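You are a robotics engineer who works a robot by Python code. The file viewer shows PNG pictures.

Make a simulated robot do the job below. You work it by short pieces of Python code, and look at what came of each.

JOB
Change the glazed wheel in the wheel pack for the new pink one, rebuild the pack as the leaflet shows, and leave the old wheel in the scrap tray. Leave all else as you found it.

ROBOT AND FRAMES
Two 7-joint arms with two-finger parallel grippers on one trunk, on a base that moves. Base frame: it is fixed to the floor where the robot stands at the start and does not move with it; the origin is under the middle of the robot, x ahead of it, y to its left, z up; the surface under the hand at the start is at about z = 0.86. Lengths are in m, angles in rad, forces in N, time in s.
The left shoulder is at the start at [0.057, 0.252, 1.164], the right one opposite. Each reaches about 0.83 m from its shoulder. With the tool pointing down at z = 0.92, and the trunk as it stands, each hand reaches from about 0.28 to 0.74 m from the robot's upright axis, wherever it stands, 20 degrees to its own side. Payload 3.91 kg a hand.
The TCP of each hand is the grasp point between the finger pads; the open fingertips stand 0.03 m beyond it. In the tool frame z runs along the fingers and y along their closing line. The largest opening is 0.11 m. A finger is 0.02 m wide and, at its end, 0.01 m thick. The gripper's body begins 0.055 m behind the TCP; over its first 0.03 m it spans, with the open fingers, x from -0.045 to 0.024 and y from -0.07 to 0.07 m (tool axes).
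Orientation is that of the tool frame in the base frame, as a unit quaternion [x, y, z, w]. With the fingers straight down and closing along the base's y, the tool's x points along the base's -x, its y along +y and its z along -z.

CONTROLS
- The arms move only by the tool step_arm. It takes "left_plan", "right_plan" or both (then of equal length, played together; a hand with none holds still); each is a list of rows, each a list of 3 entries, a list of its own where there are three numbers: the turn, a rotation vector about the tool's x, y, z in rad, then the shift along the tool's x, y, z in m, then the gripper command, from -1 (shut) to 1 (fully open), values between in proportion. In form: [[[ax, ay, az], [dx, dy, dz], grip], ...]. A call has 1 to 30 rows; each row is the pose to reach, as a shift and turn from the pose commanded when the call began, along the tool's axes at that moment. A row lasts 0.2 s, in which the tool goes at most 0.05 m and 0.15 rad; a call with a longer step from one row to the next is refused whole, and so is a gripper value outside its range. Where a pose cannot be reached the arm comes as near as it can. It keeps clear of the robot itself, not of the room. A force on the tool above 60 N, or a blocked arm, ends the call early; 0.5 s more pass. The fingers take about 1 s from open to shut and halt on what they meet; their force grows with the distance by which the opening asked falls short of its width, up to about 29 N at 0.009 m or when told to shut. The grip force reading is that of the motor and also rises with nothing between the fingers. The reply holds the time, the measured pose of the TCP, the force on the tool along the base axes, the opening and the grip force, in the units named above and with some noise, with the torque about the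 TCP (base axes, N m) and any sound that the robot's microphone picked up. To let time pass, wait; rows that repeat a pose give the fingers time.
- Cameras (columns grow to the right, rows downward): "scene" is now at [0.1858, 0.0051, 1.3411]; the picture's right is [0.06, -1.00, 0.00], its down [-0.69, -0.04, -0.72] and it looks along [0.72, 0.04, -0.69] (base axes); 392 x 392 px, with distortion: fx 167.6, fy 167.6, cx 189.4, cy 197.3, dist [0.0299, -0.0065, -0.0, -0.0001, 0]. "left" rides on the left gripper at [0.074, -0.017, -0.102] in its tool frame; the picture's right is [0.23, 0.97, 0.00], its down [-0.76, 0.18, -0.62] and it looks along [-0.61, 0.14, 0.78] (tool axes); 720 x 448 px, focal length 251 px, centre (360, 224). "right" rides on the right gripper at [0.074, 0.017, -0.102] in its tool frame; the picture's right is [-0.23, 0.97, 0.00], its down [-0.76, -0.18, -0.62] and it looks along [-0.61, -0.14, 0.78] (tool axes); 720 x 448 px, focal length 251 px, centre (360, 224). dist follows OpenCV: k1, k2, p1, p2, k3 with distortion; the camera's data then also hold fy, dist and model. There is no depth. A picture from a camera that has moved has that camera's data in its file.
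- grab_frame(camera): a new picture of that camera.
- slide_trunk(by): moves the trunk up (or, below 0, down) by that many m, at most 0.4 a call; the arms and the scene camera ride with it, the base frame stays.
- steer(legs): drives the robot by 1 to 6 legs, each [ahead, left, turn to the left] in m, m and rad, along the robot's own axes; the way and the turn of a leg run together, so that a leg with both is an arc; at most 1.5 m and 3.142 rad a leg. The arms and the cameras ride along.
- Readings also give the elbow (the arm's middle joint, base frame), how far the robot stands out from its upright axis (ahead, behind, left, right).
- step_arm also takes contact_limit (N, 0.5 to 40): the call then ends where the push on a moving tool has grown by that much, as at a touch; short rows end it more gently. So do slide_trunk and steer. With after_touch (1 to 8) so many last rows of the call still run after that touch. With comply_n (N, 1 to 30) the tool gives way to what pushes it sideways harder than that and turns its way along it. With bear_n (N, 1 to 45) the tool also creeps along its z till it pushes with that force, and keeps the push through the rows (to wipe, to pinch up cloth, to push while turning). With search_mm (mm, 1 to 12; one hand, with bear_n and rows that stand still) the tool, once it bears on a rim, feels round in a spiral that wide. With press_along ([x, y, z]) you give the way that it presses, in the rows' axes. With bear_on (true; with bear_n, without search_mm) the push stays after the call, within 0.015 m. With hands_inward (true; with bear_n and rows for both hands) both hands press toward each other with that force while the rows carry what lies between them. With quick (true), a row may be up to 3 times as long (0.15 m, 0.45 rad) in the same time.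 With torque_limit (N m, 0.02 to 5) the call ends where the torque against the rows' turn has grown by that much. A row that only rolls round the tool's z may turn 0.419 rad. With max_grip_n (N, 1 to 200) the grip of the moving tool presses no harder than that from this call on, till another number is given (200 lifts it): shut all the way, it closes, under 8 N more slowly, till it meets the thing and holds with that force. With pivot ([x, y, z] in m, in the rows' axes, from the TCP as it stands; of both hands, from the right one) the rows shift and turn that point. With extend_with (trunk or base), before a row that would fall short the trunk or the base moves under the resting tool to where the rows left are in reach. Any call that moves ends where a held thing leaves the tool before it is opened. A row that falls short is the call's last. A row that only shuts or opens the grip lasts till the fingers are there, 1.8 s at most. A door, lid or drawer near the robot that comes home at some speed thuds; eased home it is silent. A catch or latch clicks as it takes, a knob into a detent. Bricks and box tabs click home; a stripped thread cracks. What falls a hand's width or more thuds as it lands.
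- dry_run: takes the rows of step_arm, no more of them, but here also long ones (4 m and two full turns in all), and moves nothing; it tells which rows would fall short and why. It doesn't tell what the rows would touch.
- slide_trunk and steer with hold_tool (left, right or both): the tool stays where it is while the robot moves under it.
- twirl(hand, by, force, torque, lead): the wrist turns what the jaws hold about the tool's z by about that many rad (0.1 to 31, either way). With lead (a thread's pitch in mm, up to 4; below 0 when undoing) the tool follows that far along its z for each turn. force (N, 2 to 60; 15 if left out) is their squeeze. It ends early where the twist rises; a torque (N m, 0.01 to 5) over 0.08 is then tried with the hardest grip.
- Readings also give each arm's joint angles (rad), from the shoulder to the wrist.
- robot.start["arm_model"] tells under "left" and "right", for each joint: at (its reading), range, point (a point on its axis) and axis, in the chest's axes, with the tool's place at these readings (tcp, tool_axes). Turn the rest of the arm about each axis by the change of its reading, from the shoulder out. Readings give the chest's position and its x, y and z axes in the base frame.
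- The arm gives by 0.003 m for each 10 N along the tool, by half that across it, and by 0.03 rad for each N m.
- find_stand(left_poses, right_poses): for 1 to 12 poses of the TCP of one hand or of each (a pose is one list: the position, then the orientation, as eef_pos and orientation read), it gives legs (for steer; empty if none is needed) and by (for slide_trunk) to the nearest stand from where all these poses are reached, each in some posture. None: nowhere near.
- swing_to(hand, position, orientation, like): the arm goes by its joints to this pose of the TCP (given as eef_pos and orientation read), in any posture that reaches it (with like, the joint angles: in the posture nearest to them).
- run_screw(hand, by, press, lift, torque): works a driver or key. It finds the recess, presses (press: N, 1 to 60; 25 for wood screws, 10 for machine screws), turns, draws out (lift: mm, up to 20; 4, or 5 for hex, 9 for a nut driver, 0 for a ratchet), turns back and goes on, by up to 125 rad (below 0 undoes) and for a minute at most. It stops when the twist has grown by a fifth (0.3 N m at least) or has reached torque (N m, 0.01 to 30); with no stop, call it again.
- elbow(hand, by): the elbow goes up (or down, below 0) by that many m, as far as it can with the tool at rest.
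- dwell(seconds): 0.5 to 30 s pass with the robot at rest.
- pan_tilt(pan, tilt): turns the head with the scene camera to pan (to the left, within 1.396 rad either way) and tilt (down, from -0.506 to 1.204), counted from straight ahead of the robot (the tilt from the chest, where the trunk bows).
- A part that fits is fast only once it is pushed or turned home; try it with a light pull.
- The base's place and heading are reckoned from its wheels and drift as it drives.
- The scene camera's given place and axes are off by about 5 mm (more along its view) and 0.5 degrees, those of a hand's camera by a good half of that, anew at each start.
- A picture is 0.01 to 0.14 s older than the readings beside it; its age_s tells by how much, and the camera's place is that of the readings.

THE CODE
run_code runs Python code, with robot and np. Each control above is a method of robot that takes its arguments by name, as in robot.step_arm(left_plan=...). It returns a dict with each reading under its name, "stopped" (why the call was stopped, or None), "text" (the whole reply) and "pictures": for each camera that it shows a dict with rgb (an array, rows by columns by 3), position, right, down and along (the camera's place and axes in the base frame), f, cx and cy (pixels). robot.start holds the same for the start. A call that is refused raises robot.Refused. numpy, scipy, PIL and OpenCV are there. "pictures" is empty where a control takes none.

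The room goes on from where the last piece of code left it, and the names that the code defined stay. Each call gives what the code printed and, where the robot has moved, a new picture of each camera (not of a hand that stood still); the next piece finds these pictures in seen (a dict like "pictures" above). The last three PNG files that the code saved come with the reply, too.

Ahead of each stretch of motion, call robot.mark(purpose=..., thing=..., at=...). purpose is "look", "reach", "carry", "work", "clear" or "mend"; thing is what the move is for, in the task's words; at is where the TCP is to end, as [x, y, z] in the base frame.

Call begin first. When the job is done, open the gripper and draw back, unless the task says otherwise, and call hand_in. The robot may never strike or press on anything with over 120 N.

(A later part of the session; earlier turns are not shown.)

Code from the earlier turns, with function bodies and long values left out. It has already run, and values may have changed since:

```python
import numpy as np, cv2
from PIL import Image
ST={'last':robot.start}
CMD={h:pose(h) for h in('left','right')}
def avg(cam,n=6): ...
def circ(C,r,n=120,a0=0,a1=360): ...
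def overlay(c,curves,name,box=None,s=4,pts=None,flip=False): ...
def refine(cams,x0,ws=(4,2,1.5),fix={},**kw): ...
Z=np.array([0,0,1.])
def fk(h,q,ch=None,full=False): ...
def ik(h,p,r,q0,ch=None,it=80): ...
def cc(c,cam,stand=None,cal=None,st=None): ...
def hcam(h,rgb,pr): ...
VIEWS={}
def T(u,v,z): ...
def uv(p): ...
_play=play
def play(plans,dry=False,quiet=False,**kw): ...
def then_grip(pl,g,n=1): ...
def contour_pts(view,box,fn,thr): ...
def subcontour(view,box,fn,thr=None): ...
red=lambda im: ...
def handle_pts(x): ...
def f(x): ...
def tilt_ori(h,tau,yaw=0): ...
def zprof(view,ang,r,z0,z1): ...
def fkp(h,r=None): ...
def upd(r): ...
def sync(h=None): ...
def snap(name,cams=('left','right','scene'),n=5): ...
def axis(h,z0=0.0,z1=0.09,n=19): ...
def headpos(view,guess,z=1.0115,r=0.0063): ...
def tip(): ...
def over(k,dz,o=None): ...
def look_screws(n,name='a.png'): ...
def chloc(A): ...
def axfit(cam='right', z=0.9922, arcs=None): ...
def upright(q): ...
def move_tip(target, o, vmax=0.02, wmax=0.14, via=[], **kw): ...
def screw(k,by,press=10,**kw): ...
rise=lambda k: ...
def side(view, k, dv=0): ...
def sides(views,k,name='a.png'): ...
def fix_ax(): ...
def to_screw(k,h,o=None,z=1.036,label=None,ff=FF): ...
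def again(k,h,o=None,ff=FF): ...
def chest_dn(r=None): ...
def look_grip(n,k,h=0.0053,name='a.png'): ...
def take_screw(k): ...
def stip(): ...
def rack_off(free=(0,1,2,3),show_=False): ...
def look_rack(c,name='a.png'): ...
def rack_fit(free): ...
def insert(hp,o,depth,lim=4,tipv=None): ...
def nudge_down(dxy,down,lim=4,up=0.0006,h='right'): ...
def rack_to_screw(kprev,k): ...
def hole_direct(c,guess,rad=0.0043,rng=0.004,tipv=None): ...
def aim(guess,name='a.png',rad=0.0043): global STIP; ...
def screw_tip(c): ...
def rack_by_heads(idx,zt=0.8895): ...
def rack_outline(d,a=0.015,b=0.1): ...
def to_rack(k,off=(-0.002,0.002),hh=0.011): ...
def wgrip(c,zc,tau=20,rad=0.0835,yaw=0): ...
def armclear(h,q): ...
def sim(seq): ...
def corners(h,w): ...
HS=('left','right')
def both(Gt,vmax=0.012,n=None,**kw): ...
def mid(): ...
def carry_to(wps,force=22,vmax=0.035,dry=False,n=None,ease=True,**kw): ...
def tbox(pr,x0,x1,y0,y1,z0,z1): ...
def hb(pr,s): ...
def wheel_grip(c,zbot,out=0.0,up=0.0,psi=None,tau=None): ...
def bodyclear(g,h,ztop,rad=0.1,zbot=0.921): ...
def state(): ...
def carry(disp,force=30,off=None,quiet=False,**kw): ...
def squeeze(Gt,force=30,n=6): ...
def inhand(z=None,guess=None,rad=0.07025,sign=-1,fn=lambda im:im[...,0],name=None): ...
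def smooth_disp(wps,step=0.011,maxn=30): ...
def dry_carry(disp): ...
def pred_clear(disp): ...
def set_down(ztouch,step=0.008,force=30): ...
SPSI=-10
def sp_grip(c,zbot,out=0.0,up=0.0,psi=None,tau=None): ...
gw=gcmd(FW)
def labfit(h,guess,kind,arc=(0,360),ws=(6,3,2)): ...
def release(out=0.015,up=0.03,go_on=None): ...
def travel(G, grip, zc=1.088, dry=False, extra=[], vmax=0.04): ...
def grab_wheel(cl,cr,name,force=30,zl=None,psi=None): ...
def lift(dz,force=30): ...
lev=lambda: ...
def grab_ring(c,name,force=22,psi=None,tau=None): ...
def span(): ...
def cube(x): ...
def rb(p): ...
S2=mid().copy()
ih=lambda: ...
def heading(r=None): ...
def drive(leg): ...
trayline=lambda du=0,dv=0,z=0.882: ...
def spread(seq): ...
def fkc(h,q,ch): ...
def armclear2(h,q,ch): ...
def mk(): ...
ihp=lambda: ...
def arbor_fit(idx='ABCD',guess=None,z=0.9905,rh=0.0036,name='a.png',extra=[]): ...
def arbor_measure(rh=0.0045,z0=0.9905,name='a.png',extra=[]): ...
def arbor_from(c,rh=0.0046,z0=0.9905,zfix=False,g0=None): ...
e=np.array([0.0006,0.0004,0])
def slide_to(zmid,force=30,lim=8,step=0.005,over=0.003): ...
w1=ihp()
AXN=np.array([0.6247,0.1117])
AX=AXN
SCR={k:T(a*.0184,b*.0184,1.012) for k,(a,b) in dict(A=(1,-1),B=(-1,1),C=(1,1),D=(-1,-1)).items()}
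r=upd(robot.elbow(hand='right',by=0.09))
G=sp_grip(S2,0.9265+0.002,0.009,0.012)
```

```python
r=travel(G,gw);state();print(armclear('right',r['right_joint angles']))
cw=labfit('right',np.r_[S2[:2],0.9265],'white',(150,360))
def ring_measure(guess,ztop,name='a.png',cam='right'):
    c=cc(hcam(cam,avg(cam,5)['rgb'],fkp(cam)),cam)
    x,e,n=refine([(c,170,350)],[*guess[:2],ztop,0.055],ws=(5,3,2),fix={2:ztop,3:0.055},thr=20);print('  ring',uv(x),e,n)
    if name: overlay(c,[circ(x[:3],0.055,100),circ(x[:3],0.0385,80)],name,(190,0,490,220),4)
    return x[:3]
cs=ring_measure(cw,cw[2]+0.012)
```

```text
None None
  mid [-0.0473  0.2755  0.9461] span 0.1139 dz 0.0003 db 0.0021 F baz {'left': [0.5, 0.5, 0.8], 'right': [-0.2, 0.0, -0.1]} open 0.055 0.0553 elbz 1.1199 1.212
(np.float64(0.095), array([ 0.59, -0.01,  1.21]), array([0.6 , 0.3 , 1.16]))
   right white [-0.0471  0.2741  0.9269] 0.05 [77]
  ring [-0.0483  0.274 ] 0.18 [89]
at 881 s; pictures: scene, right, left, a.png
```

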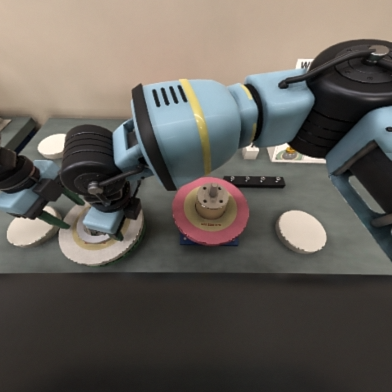

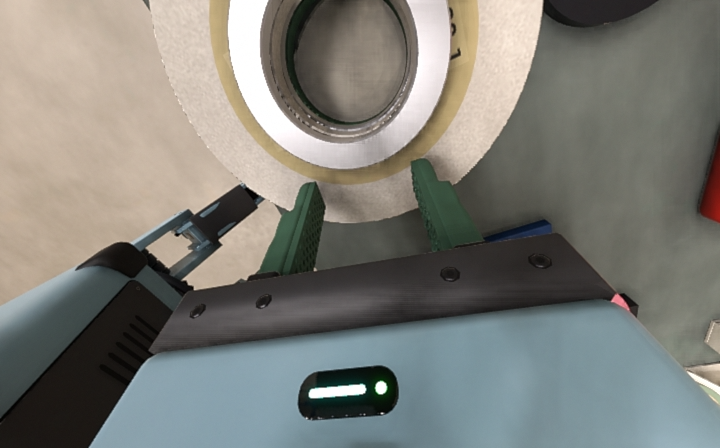

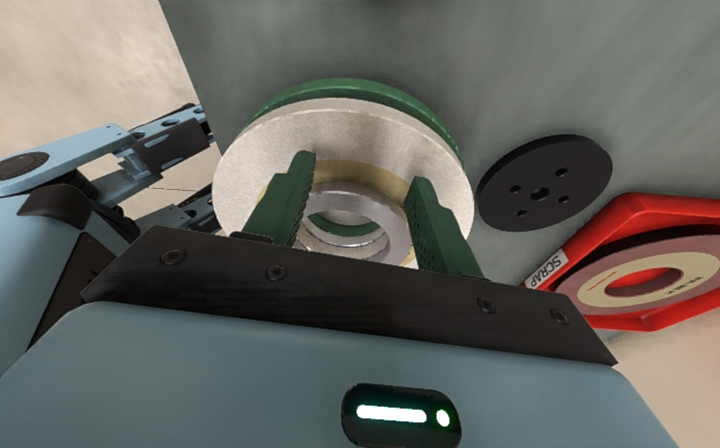

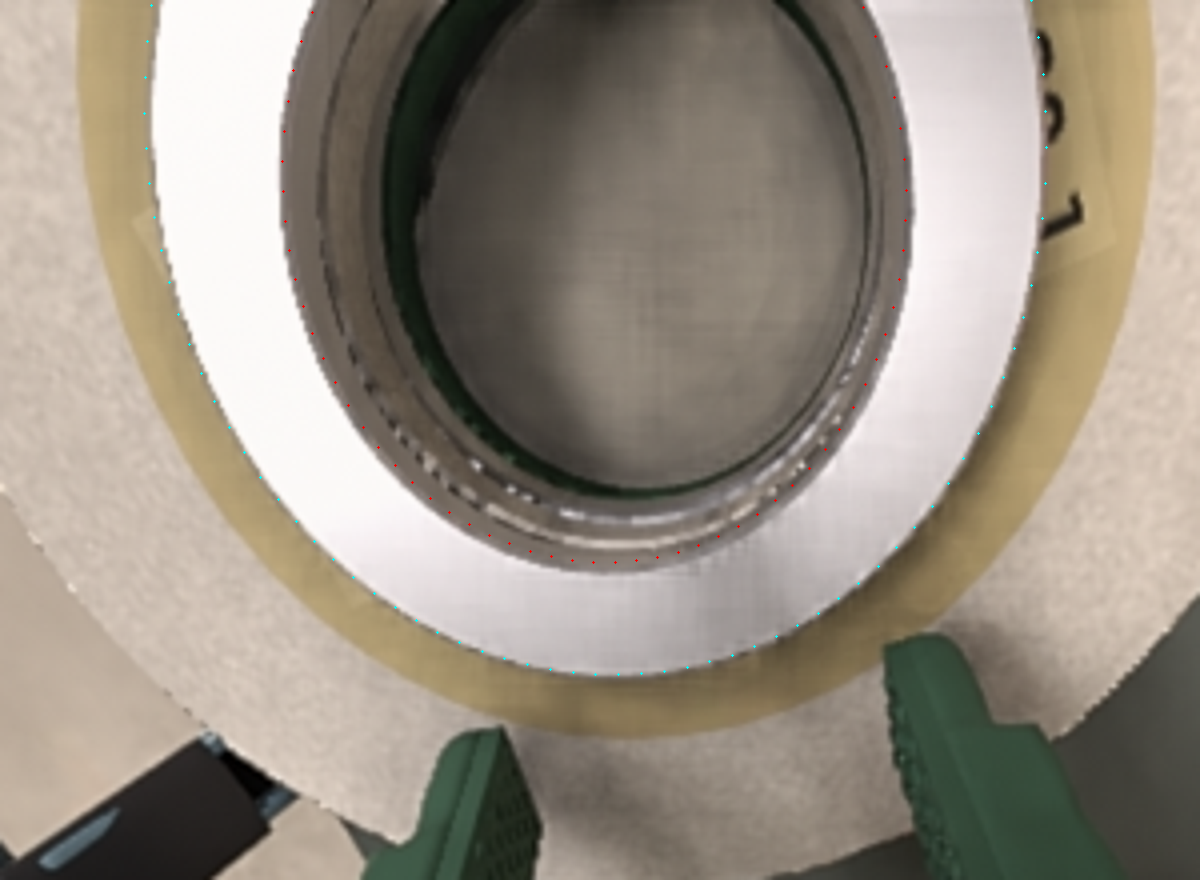

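```python
import inspect, dis
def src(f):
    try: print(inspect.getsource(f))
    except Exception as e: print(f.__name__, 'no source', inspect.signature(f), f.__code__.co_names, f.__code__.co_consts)
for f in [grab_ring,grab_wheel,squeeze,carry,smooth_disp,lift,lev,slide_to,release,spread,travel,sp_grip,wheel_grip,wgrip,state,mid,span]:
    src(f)
print(ST,cw,cs)
```

```text
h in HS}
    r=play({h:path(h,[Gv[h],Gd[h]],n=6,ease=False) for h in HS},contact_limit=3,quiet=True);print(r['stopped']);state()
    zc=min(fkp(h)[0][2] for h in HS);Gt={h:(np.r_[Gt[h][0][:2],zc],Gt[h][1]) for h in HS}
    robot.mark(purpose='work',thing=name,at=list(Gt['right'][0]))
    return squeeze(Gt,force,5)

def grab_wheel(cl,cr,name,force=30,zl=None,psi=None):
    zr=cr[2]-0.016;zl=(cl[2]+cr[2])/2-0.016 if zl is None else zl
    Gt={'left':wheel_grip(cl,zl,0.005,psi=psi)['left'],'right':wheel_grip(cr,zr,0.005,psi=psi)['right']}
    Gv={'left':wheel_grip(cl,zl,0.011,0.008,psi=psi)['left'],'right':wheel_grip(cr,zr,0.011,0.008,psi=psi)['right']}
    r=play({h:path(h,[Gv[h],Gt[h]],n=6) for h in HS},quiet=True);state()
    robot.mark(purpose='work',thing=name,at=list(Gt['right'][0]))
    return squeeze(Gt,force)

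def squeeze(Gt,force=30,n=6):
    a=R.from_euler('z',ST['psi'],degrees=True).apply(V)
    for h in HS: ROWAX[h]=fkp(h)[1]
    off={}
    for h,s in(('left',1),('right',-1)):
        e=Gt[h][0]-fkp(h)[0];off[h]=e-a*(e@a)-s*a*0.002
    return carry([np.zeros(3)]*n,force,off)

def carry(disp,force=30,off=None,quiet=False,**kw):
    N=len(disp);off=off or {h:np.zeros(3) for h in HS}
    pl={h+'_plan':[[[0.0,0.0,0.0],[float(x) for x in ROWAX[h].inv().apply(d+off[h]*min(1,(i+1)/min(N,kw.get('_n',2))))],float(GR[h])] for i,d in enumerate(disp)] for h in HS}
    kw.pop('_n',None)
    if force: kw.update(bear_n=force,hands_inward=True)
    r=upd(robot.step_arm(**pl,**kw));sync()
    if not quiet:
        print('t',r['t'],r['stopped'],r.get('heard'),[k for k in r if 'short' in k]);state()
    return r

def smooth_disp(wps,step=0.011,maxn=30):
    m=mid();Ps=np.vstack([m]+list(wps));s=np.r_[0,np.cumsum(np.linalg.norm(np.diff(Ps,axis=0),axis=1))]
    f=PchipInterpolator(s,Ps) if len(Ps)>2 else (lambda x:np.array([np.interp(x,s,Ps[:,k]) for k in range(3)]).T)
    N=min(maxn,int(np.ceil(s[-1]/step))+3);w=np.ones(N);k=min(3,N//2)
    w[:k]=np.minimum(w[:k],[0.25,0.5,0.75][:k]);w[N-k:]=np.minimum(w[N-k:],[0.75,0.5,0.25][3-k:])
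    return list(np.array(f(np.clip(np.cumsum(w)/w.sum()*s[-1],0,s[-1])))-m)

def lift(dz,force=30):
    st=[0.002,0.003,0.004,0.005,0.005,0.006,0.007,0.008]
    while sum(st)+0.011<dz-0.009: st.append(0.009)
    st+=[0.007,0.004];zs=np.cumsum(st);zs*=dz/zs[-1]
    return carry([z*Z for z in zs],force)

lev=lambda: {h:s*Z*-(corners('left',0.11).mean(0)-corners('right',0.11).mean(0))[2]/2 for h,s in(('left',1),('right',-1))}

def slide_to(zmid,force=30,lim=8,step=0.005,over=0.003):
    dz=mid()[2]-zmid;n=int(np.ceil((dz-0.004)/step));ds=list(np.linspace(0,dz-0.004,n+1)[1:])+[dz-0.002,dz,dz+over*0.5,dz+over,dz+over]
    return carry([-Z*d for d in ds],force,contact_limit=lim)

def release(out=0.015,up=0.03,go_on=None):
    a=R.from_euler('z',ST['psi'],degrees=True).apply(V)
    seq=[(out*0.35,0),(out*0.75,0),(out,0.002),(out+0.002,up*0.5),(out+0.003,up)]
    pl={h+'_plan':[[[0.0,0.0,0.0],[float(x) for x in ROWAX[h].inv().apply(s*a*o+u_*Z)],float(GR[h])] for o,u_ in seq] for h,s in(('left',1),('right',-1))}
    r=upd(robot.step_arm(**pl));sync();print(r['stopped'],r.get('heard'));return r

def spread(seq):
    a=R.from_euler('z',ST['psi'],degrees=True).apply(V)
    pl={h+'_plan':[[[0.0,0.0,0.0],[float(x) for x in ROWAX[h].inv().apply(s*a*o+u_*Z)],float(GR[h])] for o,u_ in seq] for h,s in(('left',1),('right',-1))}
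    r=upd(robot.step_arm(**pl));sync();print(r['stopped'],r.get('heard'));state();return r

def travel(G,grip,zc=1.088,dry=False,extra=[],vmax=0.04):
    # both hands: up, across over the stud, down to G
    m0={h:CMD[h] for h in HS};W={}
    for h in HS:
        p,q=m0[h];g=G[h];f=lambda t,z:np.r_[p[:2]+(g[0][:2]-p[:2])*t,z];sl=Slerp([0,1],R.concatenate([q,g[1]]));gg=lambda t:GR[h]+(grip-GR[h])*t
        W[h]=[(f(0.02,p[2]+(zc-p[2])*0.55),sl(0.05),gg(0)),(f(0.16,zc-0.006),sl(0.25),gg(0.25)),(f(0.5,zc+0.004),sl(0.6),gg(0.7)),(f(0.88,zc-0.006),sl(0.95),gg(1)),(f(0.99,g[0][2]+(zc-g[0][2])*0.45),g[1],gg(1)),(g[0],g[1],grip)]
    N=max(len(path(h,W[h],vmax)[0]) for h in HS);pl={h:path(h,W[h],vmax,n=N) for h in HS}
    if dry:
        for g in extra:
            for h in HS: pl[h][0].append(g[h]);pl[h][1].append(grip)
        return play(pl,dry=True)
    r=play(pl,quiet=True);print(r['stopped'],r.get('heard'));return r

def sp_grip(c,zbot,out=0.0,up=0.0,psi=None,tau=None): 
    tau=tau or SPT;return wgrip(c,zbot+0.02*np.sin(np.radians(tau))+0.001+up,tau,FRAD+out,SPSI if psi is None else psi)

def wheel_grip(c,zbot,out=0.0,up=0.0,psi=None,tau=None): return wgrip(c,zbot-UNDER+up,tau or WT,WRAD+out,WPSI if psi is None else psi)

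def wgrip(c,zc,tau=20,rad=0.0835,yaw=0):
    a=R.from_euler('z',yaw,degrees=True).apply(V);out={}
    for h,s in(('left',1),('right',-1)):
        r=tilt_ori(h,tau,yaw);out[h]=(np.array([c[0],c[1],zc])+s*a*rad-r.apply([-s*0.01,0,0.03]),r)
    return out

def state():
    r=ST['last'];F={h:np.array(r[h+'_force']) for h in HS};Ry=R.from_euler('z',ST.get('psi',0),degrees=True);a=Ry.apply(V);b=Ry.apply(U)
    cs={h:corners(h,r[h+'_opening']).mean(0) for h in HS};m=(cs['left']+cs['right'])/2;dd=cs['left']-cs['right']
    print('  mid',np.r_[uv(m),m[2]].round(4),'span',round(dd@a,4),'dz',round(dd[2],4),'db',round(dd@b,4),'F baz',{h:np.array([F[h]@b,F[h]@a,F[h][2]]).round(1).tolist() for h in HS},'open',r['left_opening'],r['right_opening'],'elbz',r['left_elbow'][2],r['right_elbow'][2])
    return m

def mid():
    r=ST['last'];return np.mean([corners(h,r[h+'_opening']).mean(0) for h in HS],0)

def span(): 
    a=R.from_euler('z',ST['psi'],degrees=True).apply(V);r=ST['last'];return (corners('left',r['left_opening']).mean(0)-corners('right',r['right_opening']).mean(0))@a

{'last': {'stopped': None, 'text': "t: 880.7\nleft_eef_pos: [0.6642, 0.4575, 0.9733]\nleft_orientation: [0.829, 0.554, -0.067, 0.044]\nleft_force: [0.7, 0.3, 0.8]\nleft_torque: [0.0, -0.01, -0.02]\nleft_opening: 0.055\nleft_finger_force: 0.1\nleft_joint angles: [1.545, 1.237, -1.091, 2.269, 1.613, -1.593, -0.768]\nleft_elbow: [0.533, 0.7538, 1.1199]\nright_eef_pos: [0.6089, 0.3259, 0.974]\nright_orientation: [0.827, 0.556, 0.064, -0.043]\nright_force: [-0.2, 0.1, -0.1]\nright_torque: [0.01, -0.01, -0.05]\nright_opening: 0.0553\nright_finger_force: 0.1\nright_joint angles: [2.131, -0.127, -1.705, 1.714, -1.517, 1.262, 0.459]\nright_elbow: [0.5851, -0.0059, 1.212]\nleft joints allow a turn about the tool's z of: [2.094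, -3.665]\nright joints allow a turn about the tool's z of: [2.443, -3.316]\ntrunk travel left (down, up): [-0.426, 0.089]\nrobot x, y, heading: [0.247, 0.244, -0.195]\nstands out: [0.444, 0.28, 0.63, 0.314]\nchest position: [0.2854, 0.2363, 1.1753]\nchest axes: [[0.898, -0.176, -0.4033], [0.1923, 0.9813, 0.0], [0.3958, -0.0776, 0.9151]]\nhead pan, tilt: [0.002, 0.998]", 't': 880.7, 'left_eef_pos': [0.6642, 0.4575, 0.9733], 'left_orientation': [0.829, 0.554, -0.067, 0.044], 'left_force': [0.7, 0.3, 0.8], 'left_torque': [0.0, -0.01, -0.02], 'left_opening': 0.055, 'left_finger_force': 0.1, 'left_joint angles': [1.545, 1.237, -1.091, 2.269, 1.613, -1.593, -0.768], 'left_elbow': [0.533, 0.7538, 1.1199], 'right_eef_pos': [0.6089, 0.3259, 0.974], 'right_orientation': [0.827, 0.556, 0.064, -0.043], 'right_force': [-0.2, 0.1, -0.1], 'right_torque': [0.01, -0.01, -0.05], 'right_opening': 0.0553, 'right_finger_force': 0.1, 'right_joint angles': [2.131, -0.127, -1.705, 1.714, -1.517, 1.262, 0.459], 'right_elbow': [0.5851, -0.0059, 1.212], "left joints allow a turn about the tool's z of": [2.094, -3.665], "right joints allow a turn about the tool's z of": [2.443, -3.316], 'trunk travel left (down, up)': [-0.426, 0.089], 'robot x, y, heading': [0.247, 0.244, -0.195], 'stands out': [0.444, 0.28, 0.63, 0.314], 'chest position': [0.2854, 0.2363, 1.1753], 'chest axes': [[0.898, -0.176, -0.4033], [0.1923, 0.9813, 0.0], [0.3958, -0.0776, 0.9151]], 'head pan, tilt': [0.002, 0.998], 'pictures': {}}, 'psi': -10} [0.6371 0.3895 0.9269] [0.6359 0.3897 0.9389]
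at 881 s; pictures: none, as the robot has not moved
```

```python
snap('x1')
Image.fromarray(np.vstack([VIEWS['Lx1'][0]['rgb'],VIEWS['Rx1'][0]['rgb']])).save('a.png')
Image.fromarray(VIEWS['Sx1'][0]['rgb']).resize((980,980),Image.BICUBIC).save('b.png')
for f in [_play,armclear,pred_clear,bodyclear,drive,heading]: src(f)
```

```text
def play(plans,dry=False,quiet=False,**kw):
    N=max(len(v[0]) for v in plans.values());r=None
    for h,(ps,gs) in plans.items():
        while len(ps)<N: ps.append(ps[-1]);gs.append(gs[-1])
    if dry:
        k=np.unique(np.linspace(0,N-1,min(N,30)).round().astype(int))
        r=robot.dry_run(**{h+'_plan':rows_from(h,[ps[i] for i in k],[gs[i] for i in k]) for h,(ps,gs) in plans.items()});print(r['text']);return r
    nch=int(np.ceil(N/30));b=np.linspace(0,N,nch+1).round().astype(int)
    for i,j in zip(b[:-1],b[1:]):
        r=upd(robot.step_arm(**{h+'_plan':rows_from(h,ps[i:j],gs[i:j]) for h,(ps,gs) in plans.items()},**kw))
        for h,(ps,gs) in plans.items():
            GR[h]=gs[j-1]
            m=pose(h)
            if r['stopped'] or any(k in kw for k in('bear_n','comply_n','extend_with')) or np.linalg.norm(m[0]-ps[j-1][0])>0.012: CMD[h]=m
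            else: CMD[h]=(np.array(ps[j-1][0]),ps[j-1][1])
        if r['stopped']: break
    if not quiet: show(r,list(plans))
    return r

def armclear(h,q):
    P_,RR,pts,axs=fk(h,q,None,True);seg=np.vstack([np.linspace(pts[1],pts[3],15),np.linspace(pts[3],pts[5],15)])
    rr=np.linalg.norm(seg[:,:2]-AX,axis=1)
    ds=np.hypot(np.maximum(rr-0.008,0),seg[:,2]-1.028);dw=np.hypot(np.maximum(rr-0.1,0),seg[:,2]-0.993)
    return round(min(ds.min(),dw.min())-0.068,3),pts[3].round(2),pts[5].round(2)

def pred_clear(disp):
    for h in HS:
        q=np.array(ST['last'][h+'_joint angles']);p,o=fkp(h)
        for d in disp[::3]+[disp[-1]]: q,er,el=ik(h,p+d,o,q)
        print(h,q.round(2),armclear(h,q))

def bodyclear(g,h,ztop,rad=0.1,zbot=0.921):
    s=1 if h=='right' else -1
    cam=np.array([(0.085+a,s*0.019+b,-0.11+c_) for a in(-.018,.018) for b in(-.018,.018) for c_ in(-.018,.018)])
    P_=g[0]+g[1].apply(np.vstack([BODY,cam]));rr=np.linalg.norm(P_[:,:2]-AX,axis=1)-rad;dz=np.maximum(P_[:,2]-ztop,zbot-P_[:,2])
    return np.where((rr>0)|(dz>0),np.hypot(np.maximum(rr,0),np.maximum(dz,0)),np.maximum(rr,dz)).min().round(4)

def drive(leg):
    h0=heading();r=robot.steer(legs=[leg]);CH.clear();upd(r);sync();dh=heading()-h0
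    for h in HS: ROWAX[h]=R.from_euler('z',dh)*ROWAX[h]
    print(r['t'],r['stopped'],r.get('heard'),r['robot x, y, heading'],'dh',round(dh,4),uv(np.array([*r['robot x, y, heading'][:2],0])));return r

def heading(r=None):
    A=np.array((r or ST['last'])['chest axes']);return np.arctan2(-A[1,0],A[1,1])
at 881 s; pictures: a.png, b.png
```

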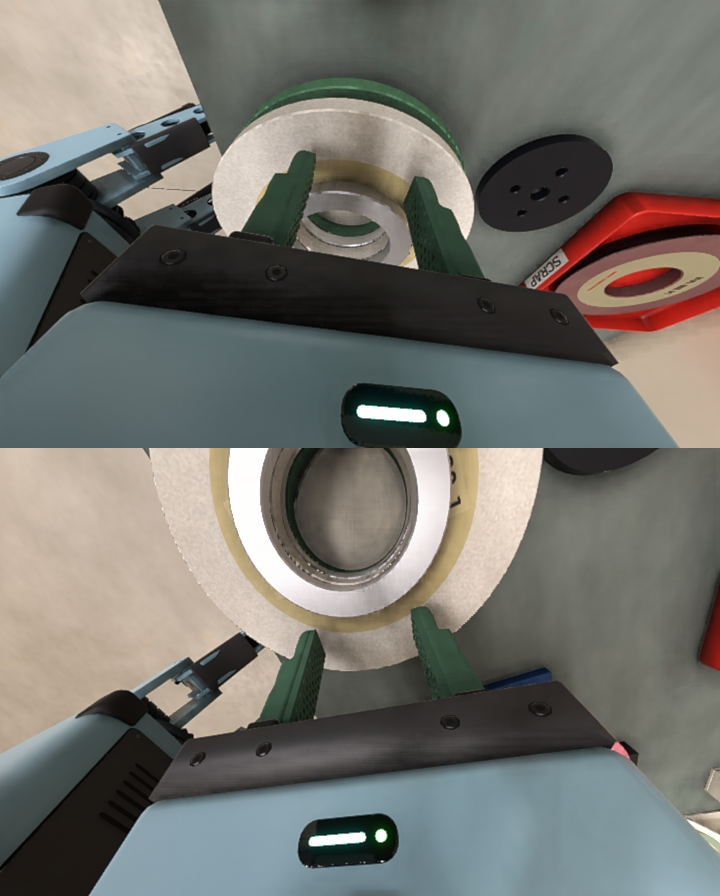

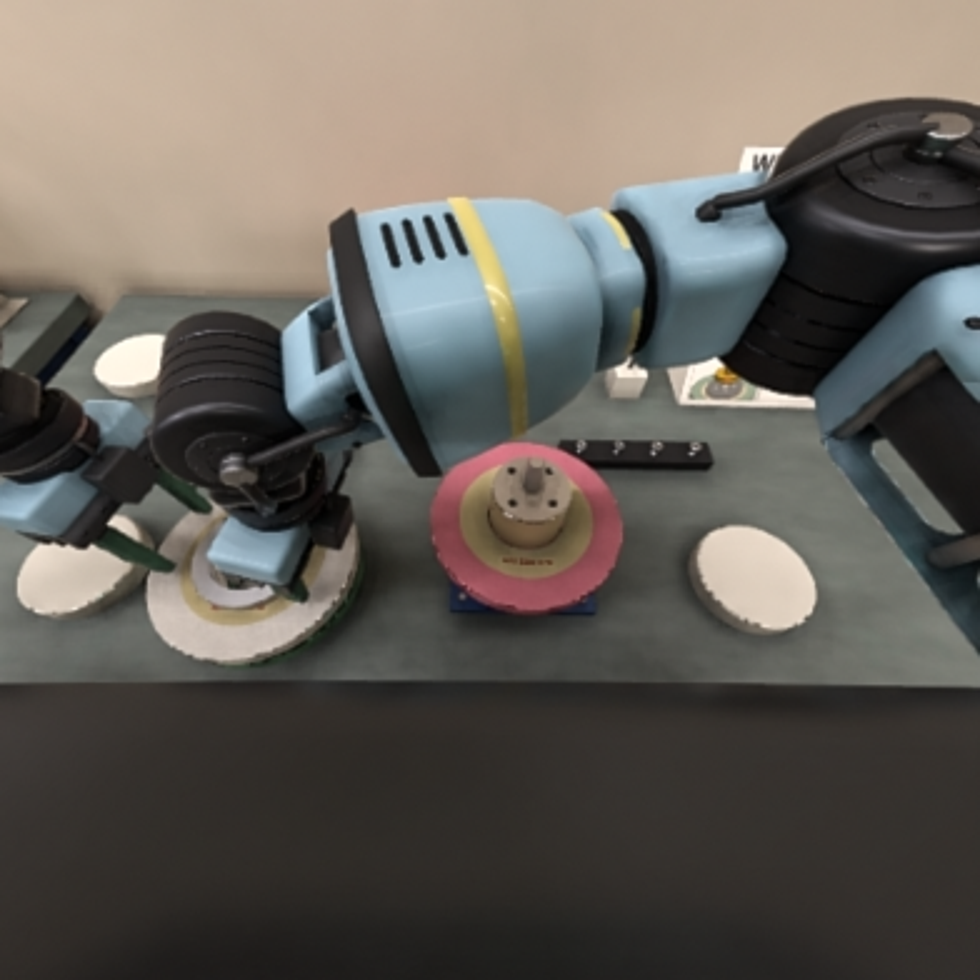

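```python
c0=np.r_[cs[:2],cw[2]]
robot.mark(purpose='reach',thing='lower spacer',at=list(sp_grip(c0,c0[2])['right'][0]))
r=grab_ring(c0,'lower spacer')
print(span())
```

```text
stopped in row 6 (left hand): the force on the tool changed by as much as was asked; the commanded pose now lies on the row's line, as far along as the tool got
  mid [-0.0481  0.2745  0.9339] span 0.1012 dz -0.0007 db -0.0024 F baz {'left': [0.1, 0.4, 1.0], 'right': [-0.1, -0.5, -0.1]} open 0.055 0.0553 elbz 1.1157 1.2031
t 883.7 None None []
  mid [-0.0482  0.2747  0.9337] span 0.0945 dz 0.0003 db 0.0012 F baz {'left': [-2.3, 20.4, -0.2], 'right': [0.2, -21.2, 3.5]} open 0.0554 0.0559 elbz 1.1152 1.2036
0.09445695681987207
at 884 s; pictures: scene, right, left
```

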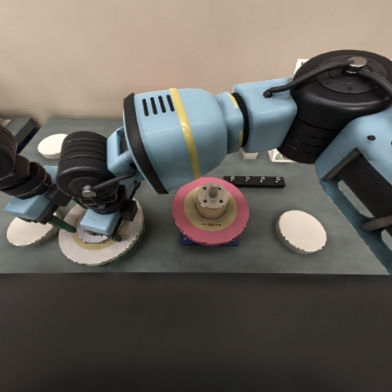

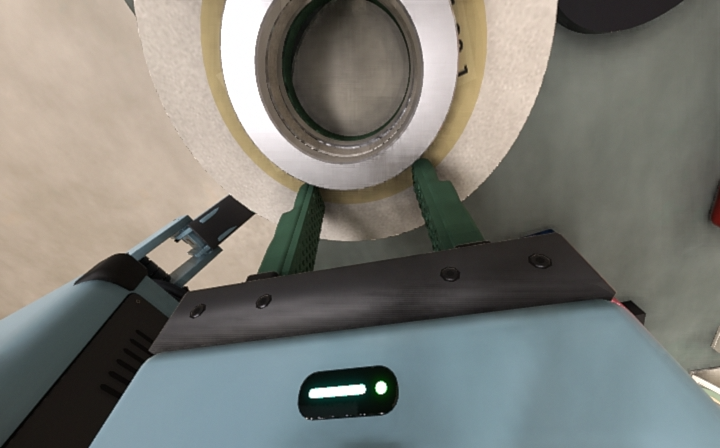

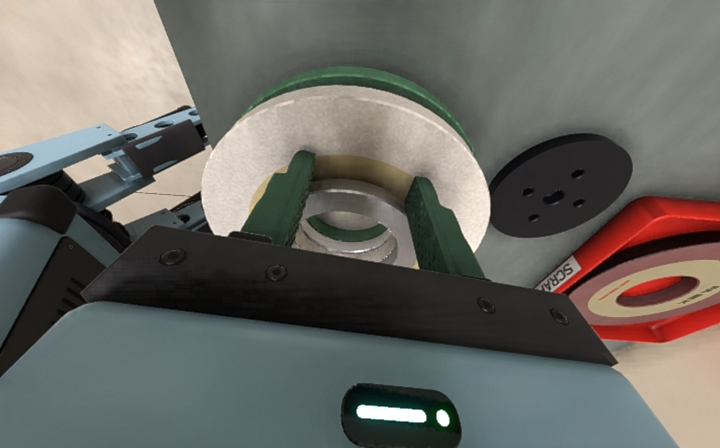

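```python
m=mid();print(m)
d1=smooth_disp([m+[0,0,0.03],T(-0.044,0.25,1.02),T(-0.036,0.205,1.046)]);print(len(d1))
dall=[T(-0.044,0.25,1.02)-m,T(-0.036,0.205,1.046)-m,T(-0.02,0.1,1.05)-m,T(0,0,1.05)-m,T(0,0,1.0)-m,T(0,0,0.943)-m]
dry_carry(dall);pred_clear(dall[:4]);pred_clear(dall)
robot.mark(purpose='carry',thing='lower spacer',at=list(fkp('right')[0]+dall[-1]))
r=carry(d1,22)
```

```text
[0.6361 0.3904 0.9337]
17
6 every row is in reach
left [ 1.91  0.27 -1.18  1.85  1.63 -1.82 -0.17] (np.float64(0.181), array([0.69, 0.48, 1.15]), array([0.66, 0.19, 1.27]))
right [ 2.26  0.7  -1.54  2.16 -1.3   1.49  0.11] (np.float64(0.183), array([ 0.48, -0.25,  1.24]), array([0.59, 0.03, 1.27]))
left [ 1.73  0.31 -1.32  1.9   1.42 -1.68 -0.21] (np.float64(0.085), array([0.68, 0.49, 1.09]), array([0.66, 0.19, 1.16]))
right [ 2.08  0.7  -1.7   2.22 -1.57  1.34  0.14] (np.float64(0.085), array([ 0.48, -0.26,  1.19]), array([0.59, 0.03, 1.16]))
t 887.5 None None []
  mid [-0.0359  0.2046  1.0446] span 0.0936 dz 0.0007 db -0.0003 F baz {'left': [0.4, 19.9, -0.8], 'right': [-0.2, -20.8, -0.8]} open 0.0556 0.0565 elbz 1.14 1.2559
at 887 s; pictures: scene, right, left
```

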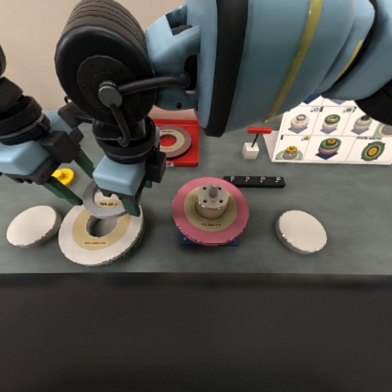

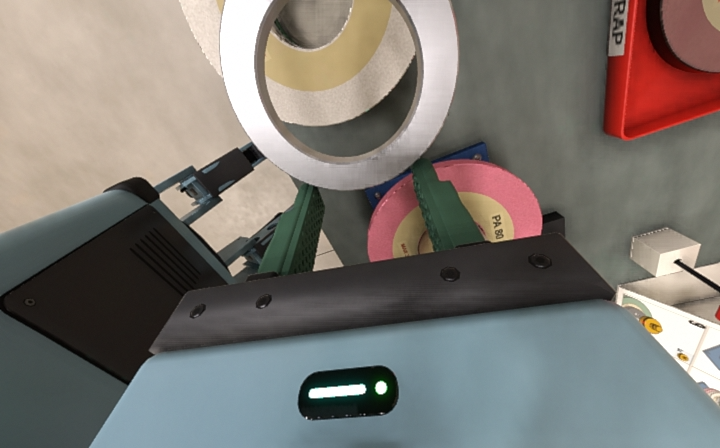

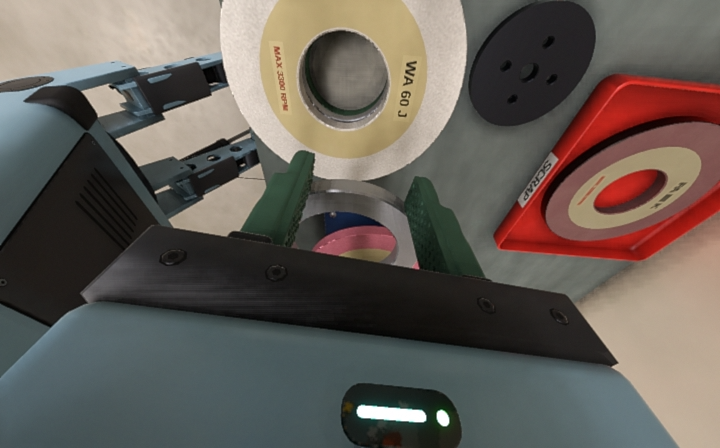

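```python
m=mid();x=ring_measure(m,m[2]+0.0052,name=None);rel=x-m;print('rel',rel*1000)
o=-rel*[1,1,0]
d=smooth_disp([T(-0.02,0.11,1.053)+o,T(-0.003,0.018,1.05)+o,T(0,0,1.033)+o,T(0,0,1.003)+o]);print(len(d))
r=carry(d,22)
m=mid();x=ring_measure(m+rel,m[2]+0.0052,name=None)
c=cc(hcam('right',avg('right',6)['rgb'],fkp('right')),'right');ar=arbor_from(c,z0=0.990,zfix=True);print('arbor',uv(ar),'ring-arbor',(x-ar)*1000)
offs=[SCR[k]*[1,1,0]-np.r_[AX,0] for k in 'ABCD']
overlay(c,[circ(ar+o_,0.0046,16) for o_ in offs]+[circ(ar,0.0375,80),circ(x,0.055,100),circ(x,0.0385,80)],'a.png',(200,0,480,210),4)
```

```text
ring [-0.0359  0.2044] 0.28 [90]
rel [-0.0189 -0.2058  5.1774]
26
t 893.2 None None []
  mid [0.0008 0.0007 1.003 ] span 0.0936 dz -0.0016 db -0.0006 F baz {'left': [0.3, 20.4, -0.5], 'right': [-0.0, -20.5, -0.8]} open 0.0557 0.0563 elbz 1.1241 1.2037
  ring [ 0.0007 -0.    ] 0.24 [87]
arbor [ 0.0013 -0.0003] ring-arbor [-0.5  0.4 18.2]
at 893 s; pictures: scene, right, left, a.png
```

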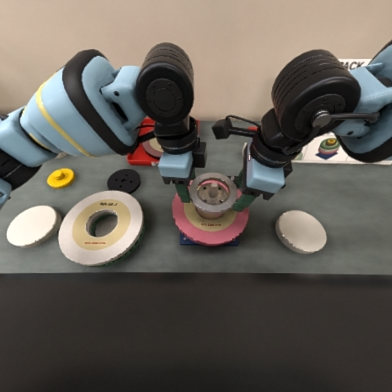

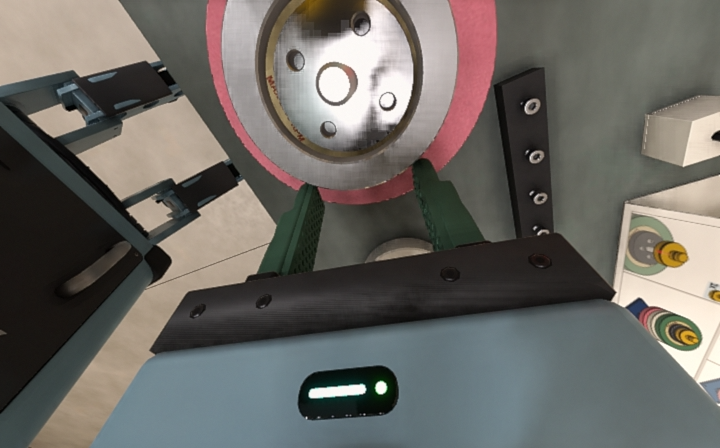

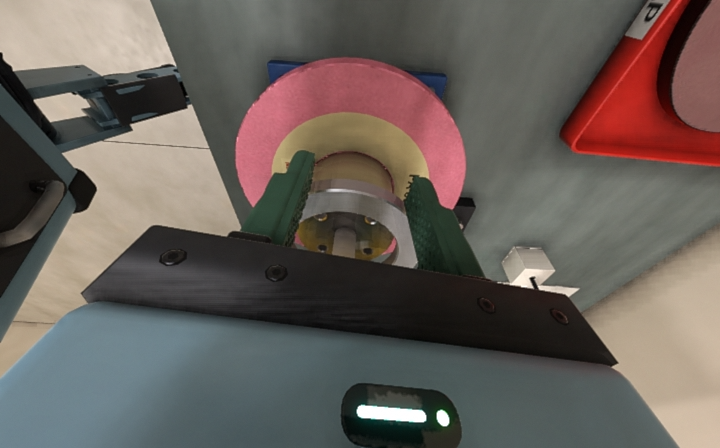

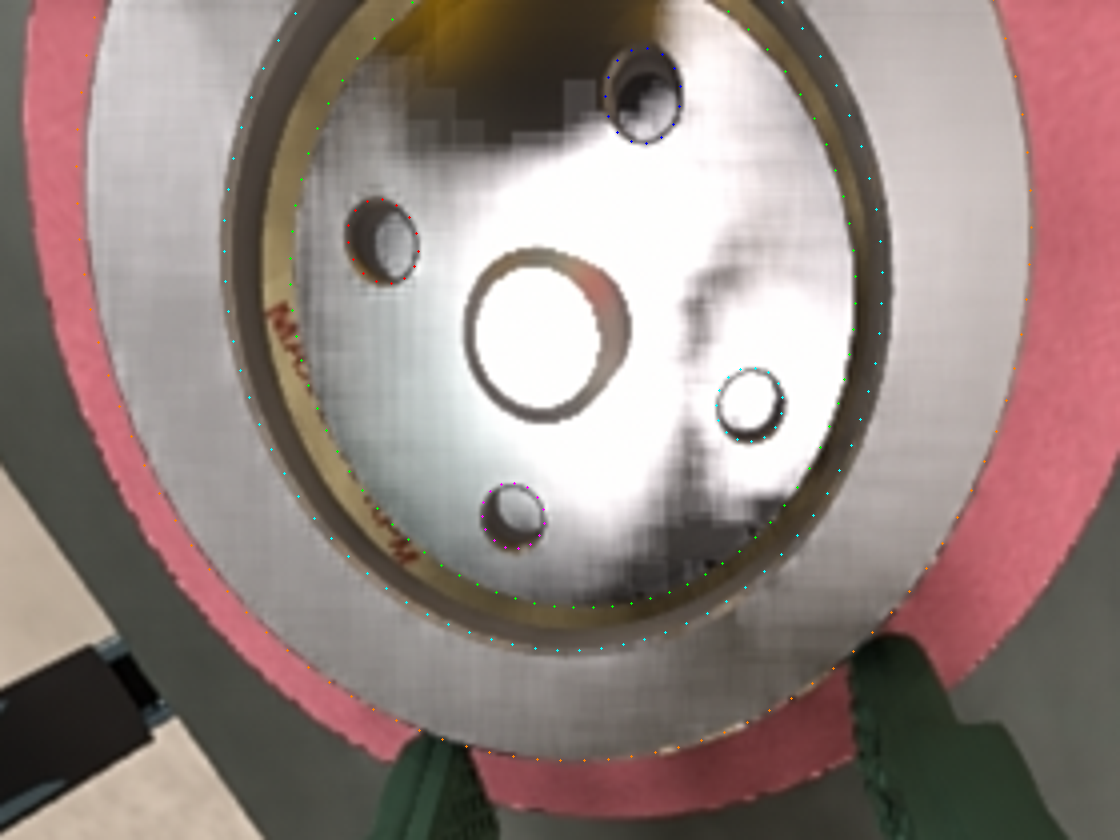

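```python
def enter(err,depth=0.014,force=22,step=0.0016):
    L=lev();n=int(np.ceil(depth/step))
    return carry([-Z*depth*(i+1)/n for i in range(n)],force,{h:L[h]*0.7-err*[1,1,0] for h in HS},contact_limit=12)
r=enter(x-ar)
if not r['stopped']:
    r=slide_to(0.9437,22,lim=7)
```

```text
t 895.3 None None []
  mid [0.001  0.0003 0.9883] span 0.094 dz 0.0005 db 0.0003 F baz {'left': [0.2, 22.8, -0.6], 'right': [-0.1, -23.0, -0.1]} open 0.0557 0.0563 elbz 1.1169 1.1945
t 898.6 stopped in row 14 (right hand): the force on the tool changed by as much as was asked; the commanded pose now lies on the row's line, as far along as the tool got None []
  mid [0.0015 0.0003 0.9437] span 0.0945 dz -0.0001 db -0.0005 F baz {'left': [-0.2, 2.1, 1.6], 'right': [0.2, -3.6, 0.6]} open 0.0547 0.0553 elbz 1.0945 1.1693
at 899 s; pictures: scene, right, left
```

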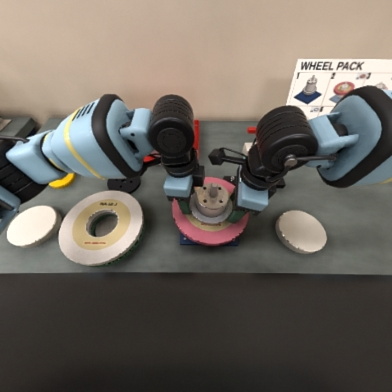

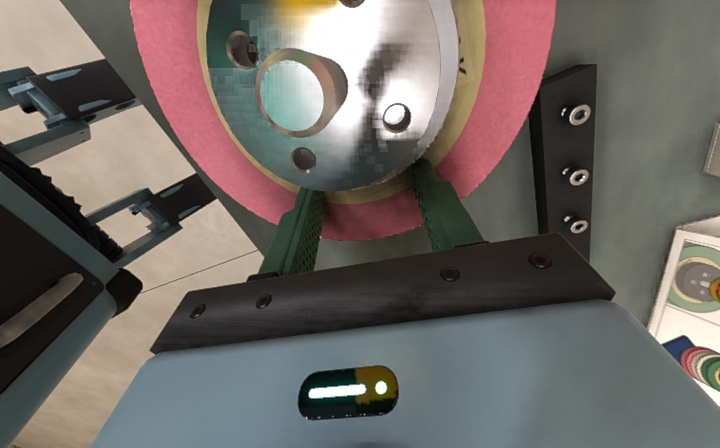

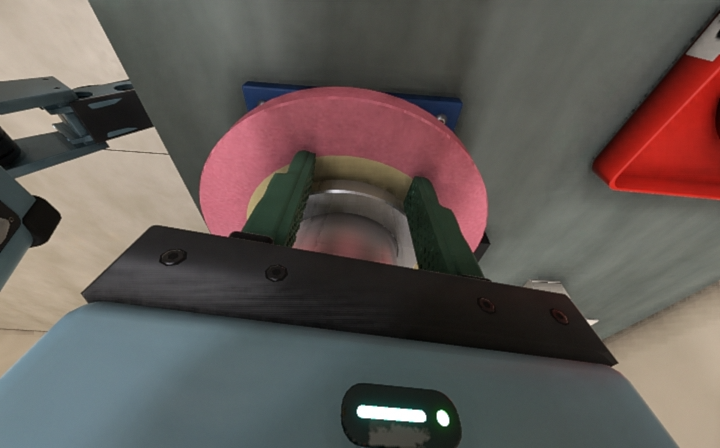

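```python
WT,UNDER,WRAD,WPSI=20,0.005,0.0805,-18
zb=cw[2]-0.016
Gh=wheel_grip(cw,zb,0.016,0.028)
ex=[wheel_grip(cw,zb,0.005),wheel_grip(cw,zb,-0.003),wheel_grip(cw,0.883-0.0,0.012),wheel_grip(cw,0.883,-0.003),wheel_grip(cw,1.04,-0.003),wheel_grip(np.r_[AX,0],1.04,-0.003),wheel_grip(np.r_[AX,0],0.949,-0.003)]
print(len(ex))
def dry_poses(Gs,grip=1.0):
    pl={h:([g[h] for g in Gs],[grip]*len(Gs)) for h in HS};return play(pl,dry=True)
Gup={h:(CMD[h][0]+[0,0,0.11],CMD[h][1]) for h in HS}
dry_poses([Gup,wheel_grip(cw,1.05,0.016),Gh]+ex)
for h in HS:
    q=np.array(ST['last'][h+'_joint angles'])
    for g in [Gup,wheel_grip(T(-0.02,0.14,0),1.05,0.016),wheel_grip(cw,1.05,0.016),Gh]+ex:
        q,er,el=ik(h,g[h][0],g[h][1],q);print(h,q.round(2),np.round(er,4),armclear(h,q)[0])
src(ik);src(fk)
print(robot.start['arm_model']['right'])
```

```text
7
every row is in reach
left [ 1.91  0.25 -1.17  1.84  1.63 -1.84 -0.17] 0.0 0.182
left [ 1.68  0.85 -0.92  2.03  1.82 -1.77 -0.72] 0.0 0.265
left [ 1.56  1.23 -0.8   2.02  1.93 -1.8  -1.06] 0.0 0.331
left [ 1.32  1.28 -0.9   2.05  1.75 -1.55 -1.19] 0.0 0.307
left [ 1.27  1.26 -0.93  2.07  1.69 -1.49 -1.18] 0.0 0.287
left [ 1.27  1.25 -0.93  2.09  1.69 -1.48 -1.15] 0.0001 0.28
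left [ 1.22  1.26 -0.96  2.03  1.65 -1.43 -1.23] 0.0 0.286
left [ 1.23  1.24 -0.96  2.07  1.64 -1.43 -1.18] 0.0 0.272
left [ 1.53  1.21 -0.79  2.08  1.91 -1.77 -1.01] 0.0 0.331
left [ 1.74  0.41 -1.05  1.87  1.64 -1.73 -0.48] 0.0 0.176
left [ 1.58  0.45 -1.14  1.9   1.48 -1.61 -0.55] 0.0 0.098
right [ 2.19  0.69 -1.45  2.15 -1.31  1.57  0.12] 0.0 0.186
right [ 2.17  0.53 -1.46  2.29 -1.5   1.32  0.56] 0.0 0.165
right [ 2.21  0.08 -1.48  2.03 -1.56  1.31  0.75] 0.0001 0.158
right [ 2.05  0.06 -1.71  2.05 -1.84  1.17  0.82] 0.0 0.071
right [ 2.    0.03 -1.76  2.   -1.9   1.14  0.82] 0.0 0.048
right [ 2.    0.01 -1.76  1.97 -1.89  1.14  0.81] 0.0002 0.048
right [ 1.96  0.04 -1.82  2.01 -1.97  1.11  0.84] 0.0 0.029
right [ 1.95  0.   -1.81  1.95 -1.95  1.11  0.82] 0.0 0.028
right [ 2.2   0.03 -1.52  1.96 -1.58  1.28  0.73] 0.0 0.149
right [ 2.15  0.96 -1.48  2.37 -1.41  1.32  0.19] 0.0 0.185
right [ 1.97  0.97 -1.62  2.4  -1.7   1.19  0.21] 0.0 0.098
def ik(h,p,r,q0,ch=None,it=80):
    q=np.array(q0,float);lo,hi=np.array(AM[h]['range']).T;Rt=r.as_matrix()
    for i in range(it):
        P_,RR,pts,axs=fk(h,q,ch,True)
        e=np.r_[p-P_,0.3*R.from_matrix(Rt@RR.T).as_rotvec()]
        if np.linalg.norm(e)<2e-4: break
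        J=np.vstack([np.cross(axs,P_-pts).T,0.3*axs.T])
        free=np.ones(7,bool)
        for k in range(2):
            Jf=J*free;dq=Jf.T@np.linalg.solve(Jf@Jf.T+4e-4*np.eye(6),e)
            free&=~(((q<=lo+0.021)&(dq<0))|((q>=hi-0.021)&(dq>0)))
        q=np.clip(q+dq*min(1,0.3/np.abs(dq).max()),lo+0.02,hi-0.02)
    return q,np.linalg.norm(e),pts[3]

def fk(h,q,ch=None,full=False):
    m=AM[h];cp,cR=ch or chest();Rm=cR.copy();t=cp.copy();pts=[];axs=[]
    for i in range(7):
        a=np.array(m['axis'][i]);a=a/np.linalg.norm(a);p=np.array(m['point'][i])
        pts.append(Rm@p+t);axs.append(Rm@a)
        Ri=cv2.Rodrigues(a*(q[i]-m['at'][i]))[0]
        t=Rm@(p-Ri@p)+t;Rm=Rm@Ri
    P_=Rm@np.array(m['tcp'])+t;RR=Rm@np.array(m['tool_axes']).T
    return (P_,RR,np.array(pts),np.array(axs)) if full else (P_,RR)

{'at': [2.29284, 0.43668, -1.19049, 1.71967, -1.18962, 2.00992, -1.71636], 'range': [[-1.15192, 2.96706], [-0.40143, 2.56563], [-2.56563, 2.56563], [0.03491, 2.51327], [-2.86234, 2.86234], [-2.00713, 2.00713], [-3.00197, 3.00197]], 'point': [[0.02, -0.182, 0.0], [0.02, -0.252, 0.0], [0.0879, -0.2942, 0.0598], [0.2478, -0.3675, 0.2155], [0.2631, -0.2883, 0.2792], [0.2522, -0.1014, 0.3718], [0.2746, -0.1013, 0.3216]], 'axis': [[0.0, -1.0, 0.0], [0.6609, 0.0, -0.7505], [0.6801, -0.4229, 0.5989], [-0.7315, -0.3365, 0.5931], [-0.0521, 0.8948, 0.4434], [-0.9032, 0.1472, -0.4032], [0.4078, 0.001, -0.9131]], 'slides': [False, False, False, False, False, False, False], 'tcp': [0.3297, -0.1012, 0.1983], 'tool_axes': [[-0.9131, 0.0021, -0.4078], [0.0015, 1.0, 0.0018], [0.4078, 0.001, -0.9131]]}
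at 899 s; pictures: scene
```

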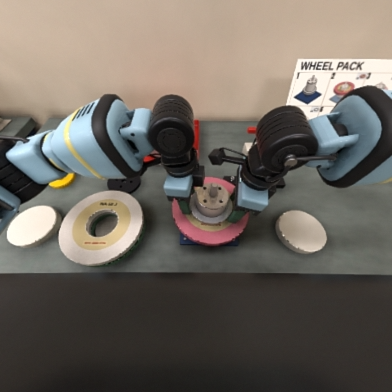

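```python
robot.mark(purpose='clear',thing='lower spacer',at=list(fkp('right')[0]+[0,0,0.03]))
r=spread([(0.004,0.0005),(0.009,0.004),(0.011,0.014)])
robot.mark(purpose='reach',thing='white wheel',at=list(Gh['right'][0]))
r=travel(Gh,1.0);ST['psi']=WPSI;state()
print([armclear(h,np.array(ST['last'][h+'_joint angles']))[0] for h in HS])
cl=labfit('left',cw,'white');cr=labfit('right',cw,'white')
```

```text
None None
  mid [0.0022 0.0006 0.9576] span 0.1167 dz -0.0008 db -0.0008 F baz {'left': [-0.2, 0.1, -0.2], 'right': [0.5, 0.7, 0.7]} open 0.0551 0.0554 elbz 1.1002 1.1731
None None
  mid [-0.0471  0.2739  0.934 ] span 0.1913 dz -0.0009 db 0.0008 F baz {'left': [0.1, -0.3, 0.5], 'right': [0.3, 0.2, 0.0]} open 0.1099 0.1086 elbz 1.1267 1.1839
[np.float64(0.306), np.float64(0.071)]
   left white [-0.0478  0.2711  0.9283] 0.09 [47]
   right white [-0.0471  0.2745  0.9274] 0.05 [40]
at 903 s; pictures: scene, right, left
```

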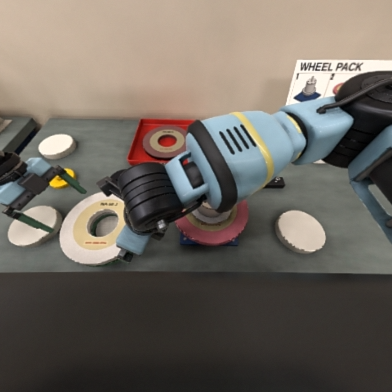

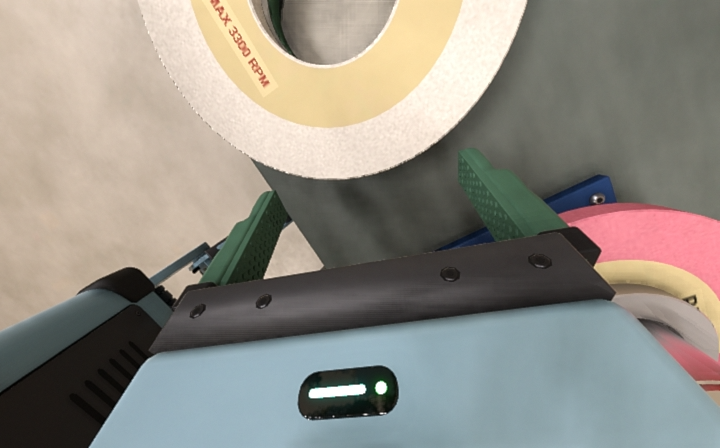

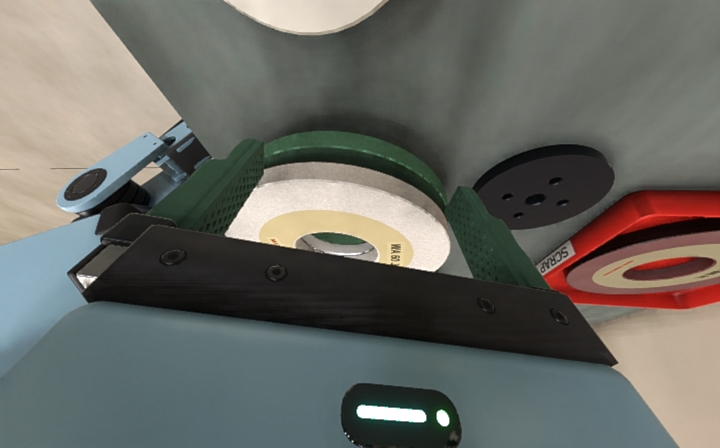

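```python
print(bodyclear(wheel_grip(cr,cr[2]-0.016,0.011)['right'],'right',0.937),bodyclear(wheel_grip(cr,cr[2]-0.016,0.005)['right'],'right',0.937))
cl2=cl.copy();cl2[:2]=(cl[:2]*0.7+cr[:2]*0.3)
r=grab_wheel(cl2,cr,'white wheel')
```

```text
0.033 0.0376
  mid [-0.0489  0.2727  0.9067] span 0.1688 dz 0.001 db 0.0005 F baz {'left': [0.3, 0.3, -0.9], 'right': [-0.1, -0.2, 0.2]} open 0.1099 0.1086 elbz 1.1148 1.161
t 905.6 None None []
  mid [-0.0477  0.274   0.9062] span 0.1605 dz 0.0026 db 0.001 F baz {'left': [-3.4, 30.2, -2.0], 'right': [-0.7, -29.7, 2.6]} open 0.1099 0.1099 elbz 1.1114 1.1617
at 906 s; pictures: scene, right, left
```

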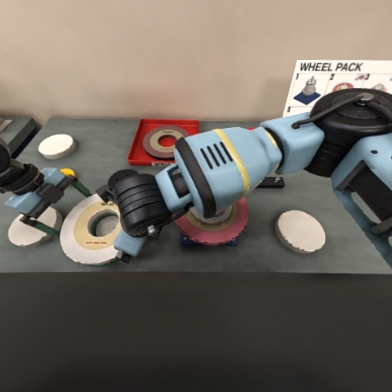

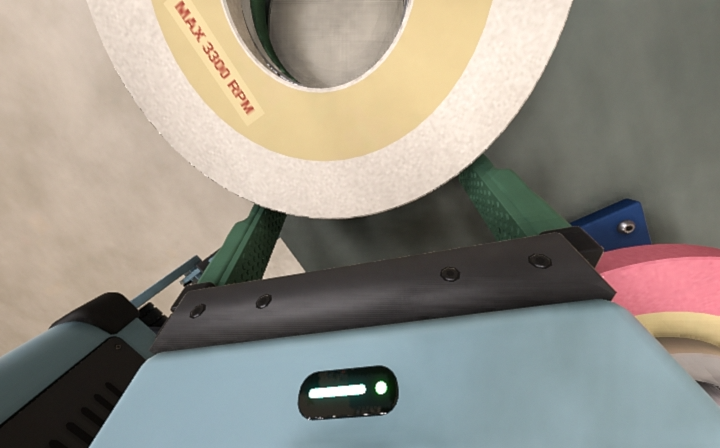

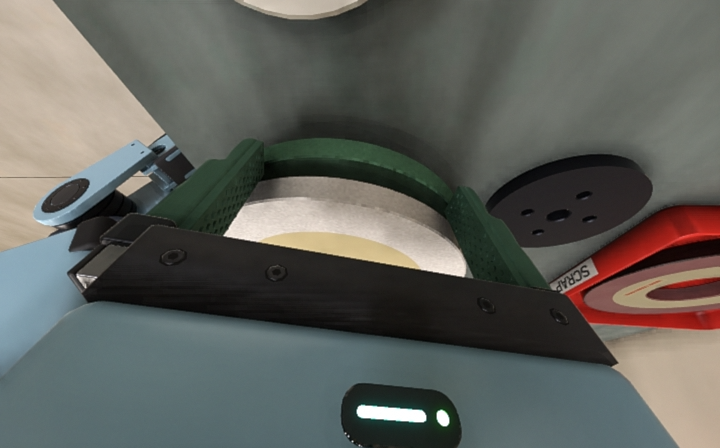

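```python
m=mid()
d1=smooth_disp([m+[0,0,0.04],T(-0.044,0.255,1.005),T(-0.036,0.205,1.042)],step=0.0095);print(len(d1))
dall=[T(-0.044,0.255,1.005)-m,T(-0.036,0.205,1.042)-m,T(-0.02,0.1,1.05)-m,T(0,0,1.05)-m,T(0,0,1.0)-m,T(0,0,0.943)-m]
dry_carry(dall)
robot.mark(purpose='carry',thing='white wheel',at=list(fkp('right')[0]+dall[-1]))
r=carry(d1,30)
WF=dict(fn=lambda im:im[...,2],sign=1)
x=inhand(**WF)
```

```text
21
6 every row is in reach
t 910.2 None None []
  mid [-0.0353  0.204   1.0394] span 0.1604 dz 0.0021 db 0.0001 F baz {'left': [-2.6, 29.8, -5.4], 'right': [1.2, -30.1, -5.1]} open 0.11 0.1101 elbz 1.1313 1.2282
  wheel rel mid [-0.1532 -0.358  21.5916] 0.05 [41]
at 910 s; pictures: scene, right, left
```

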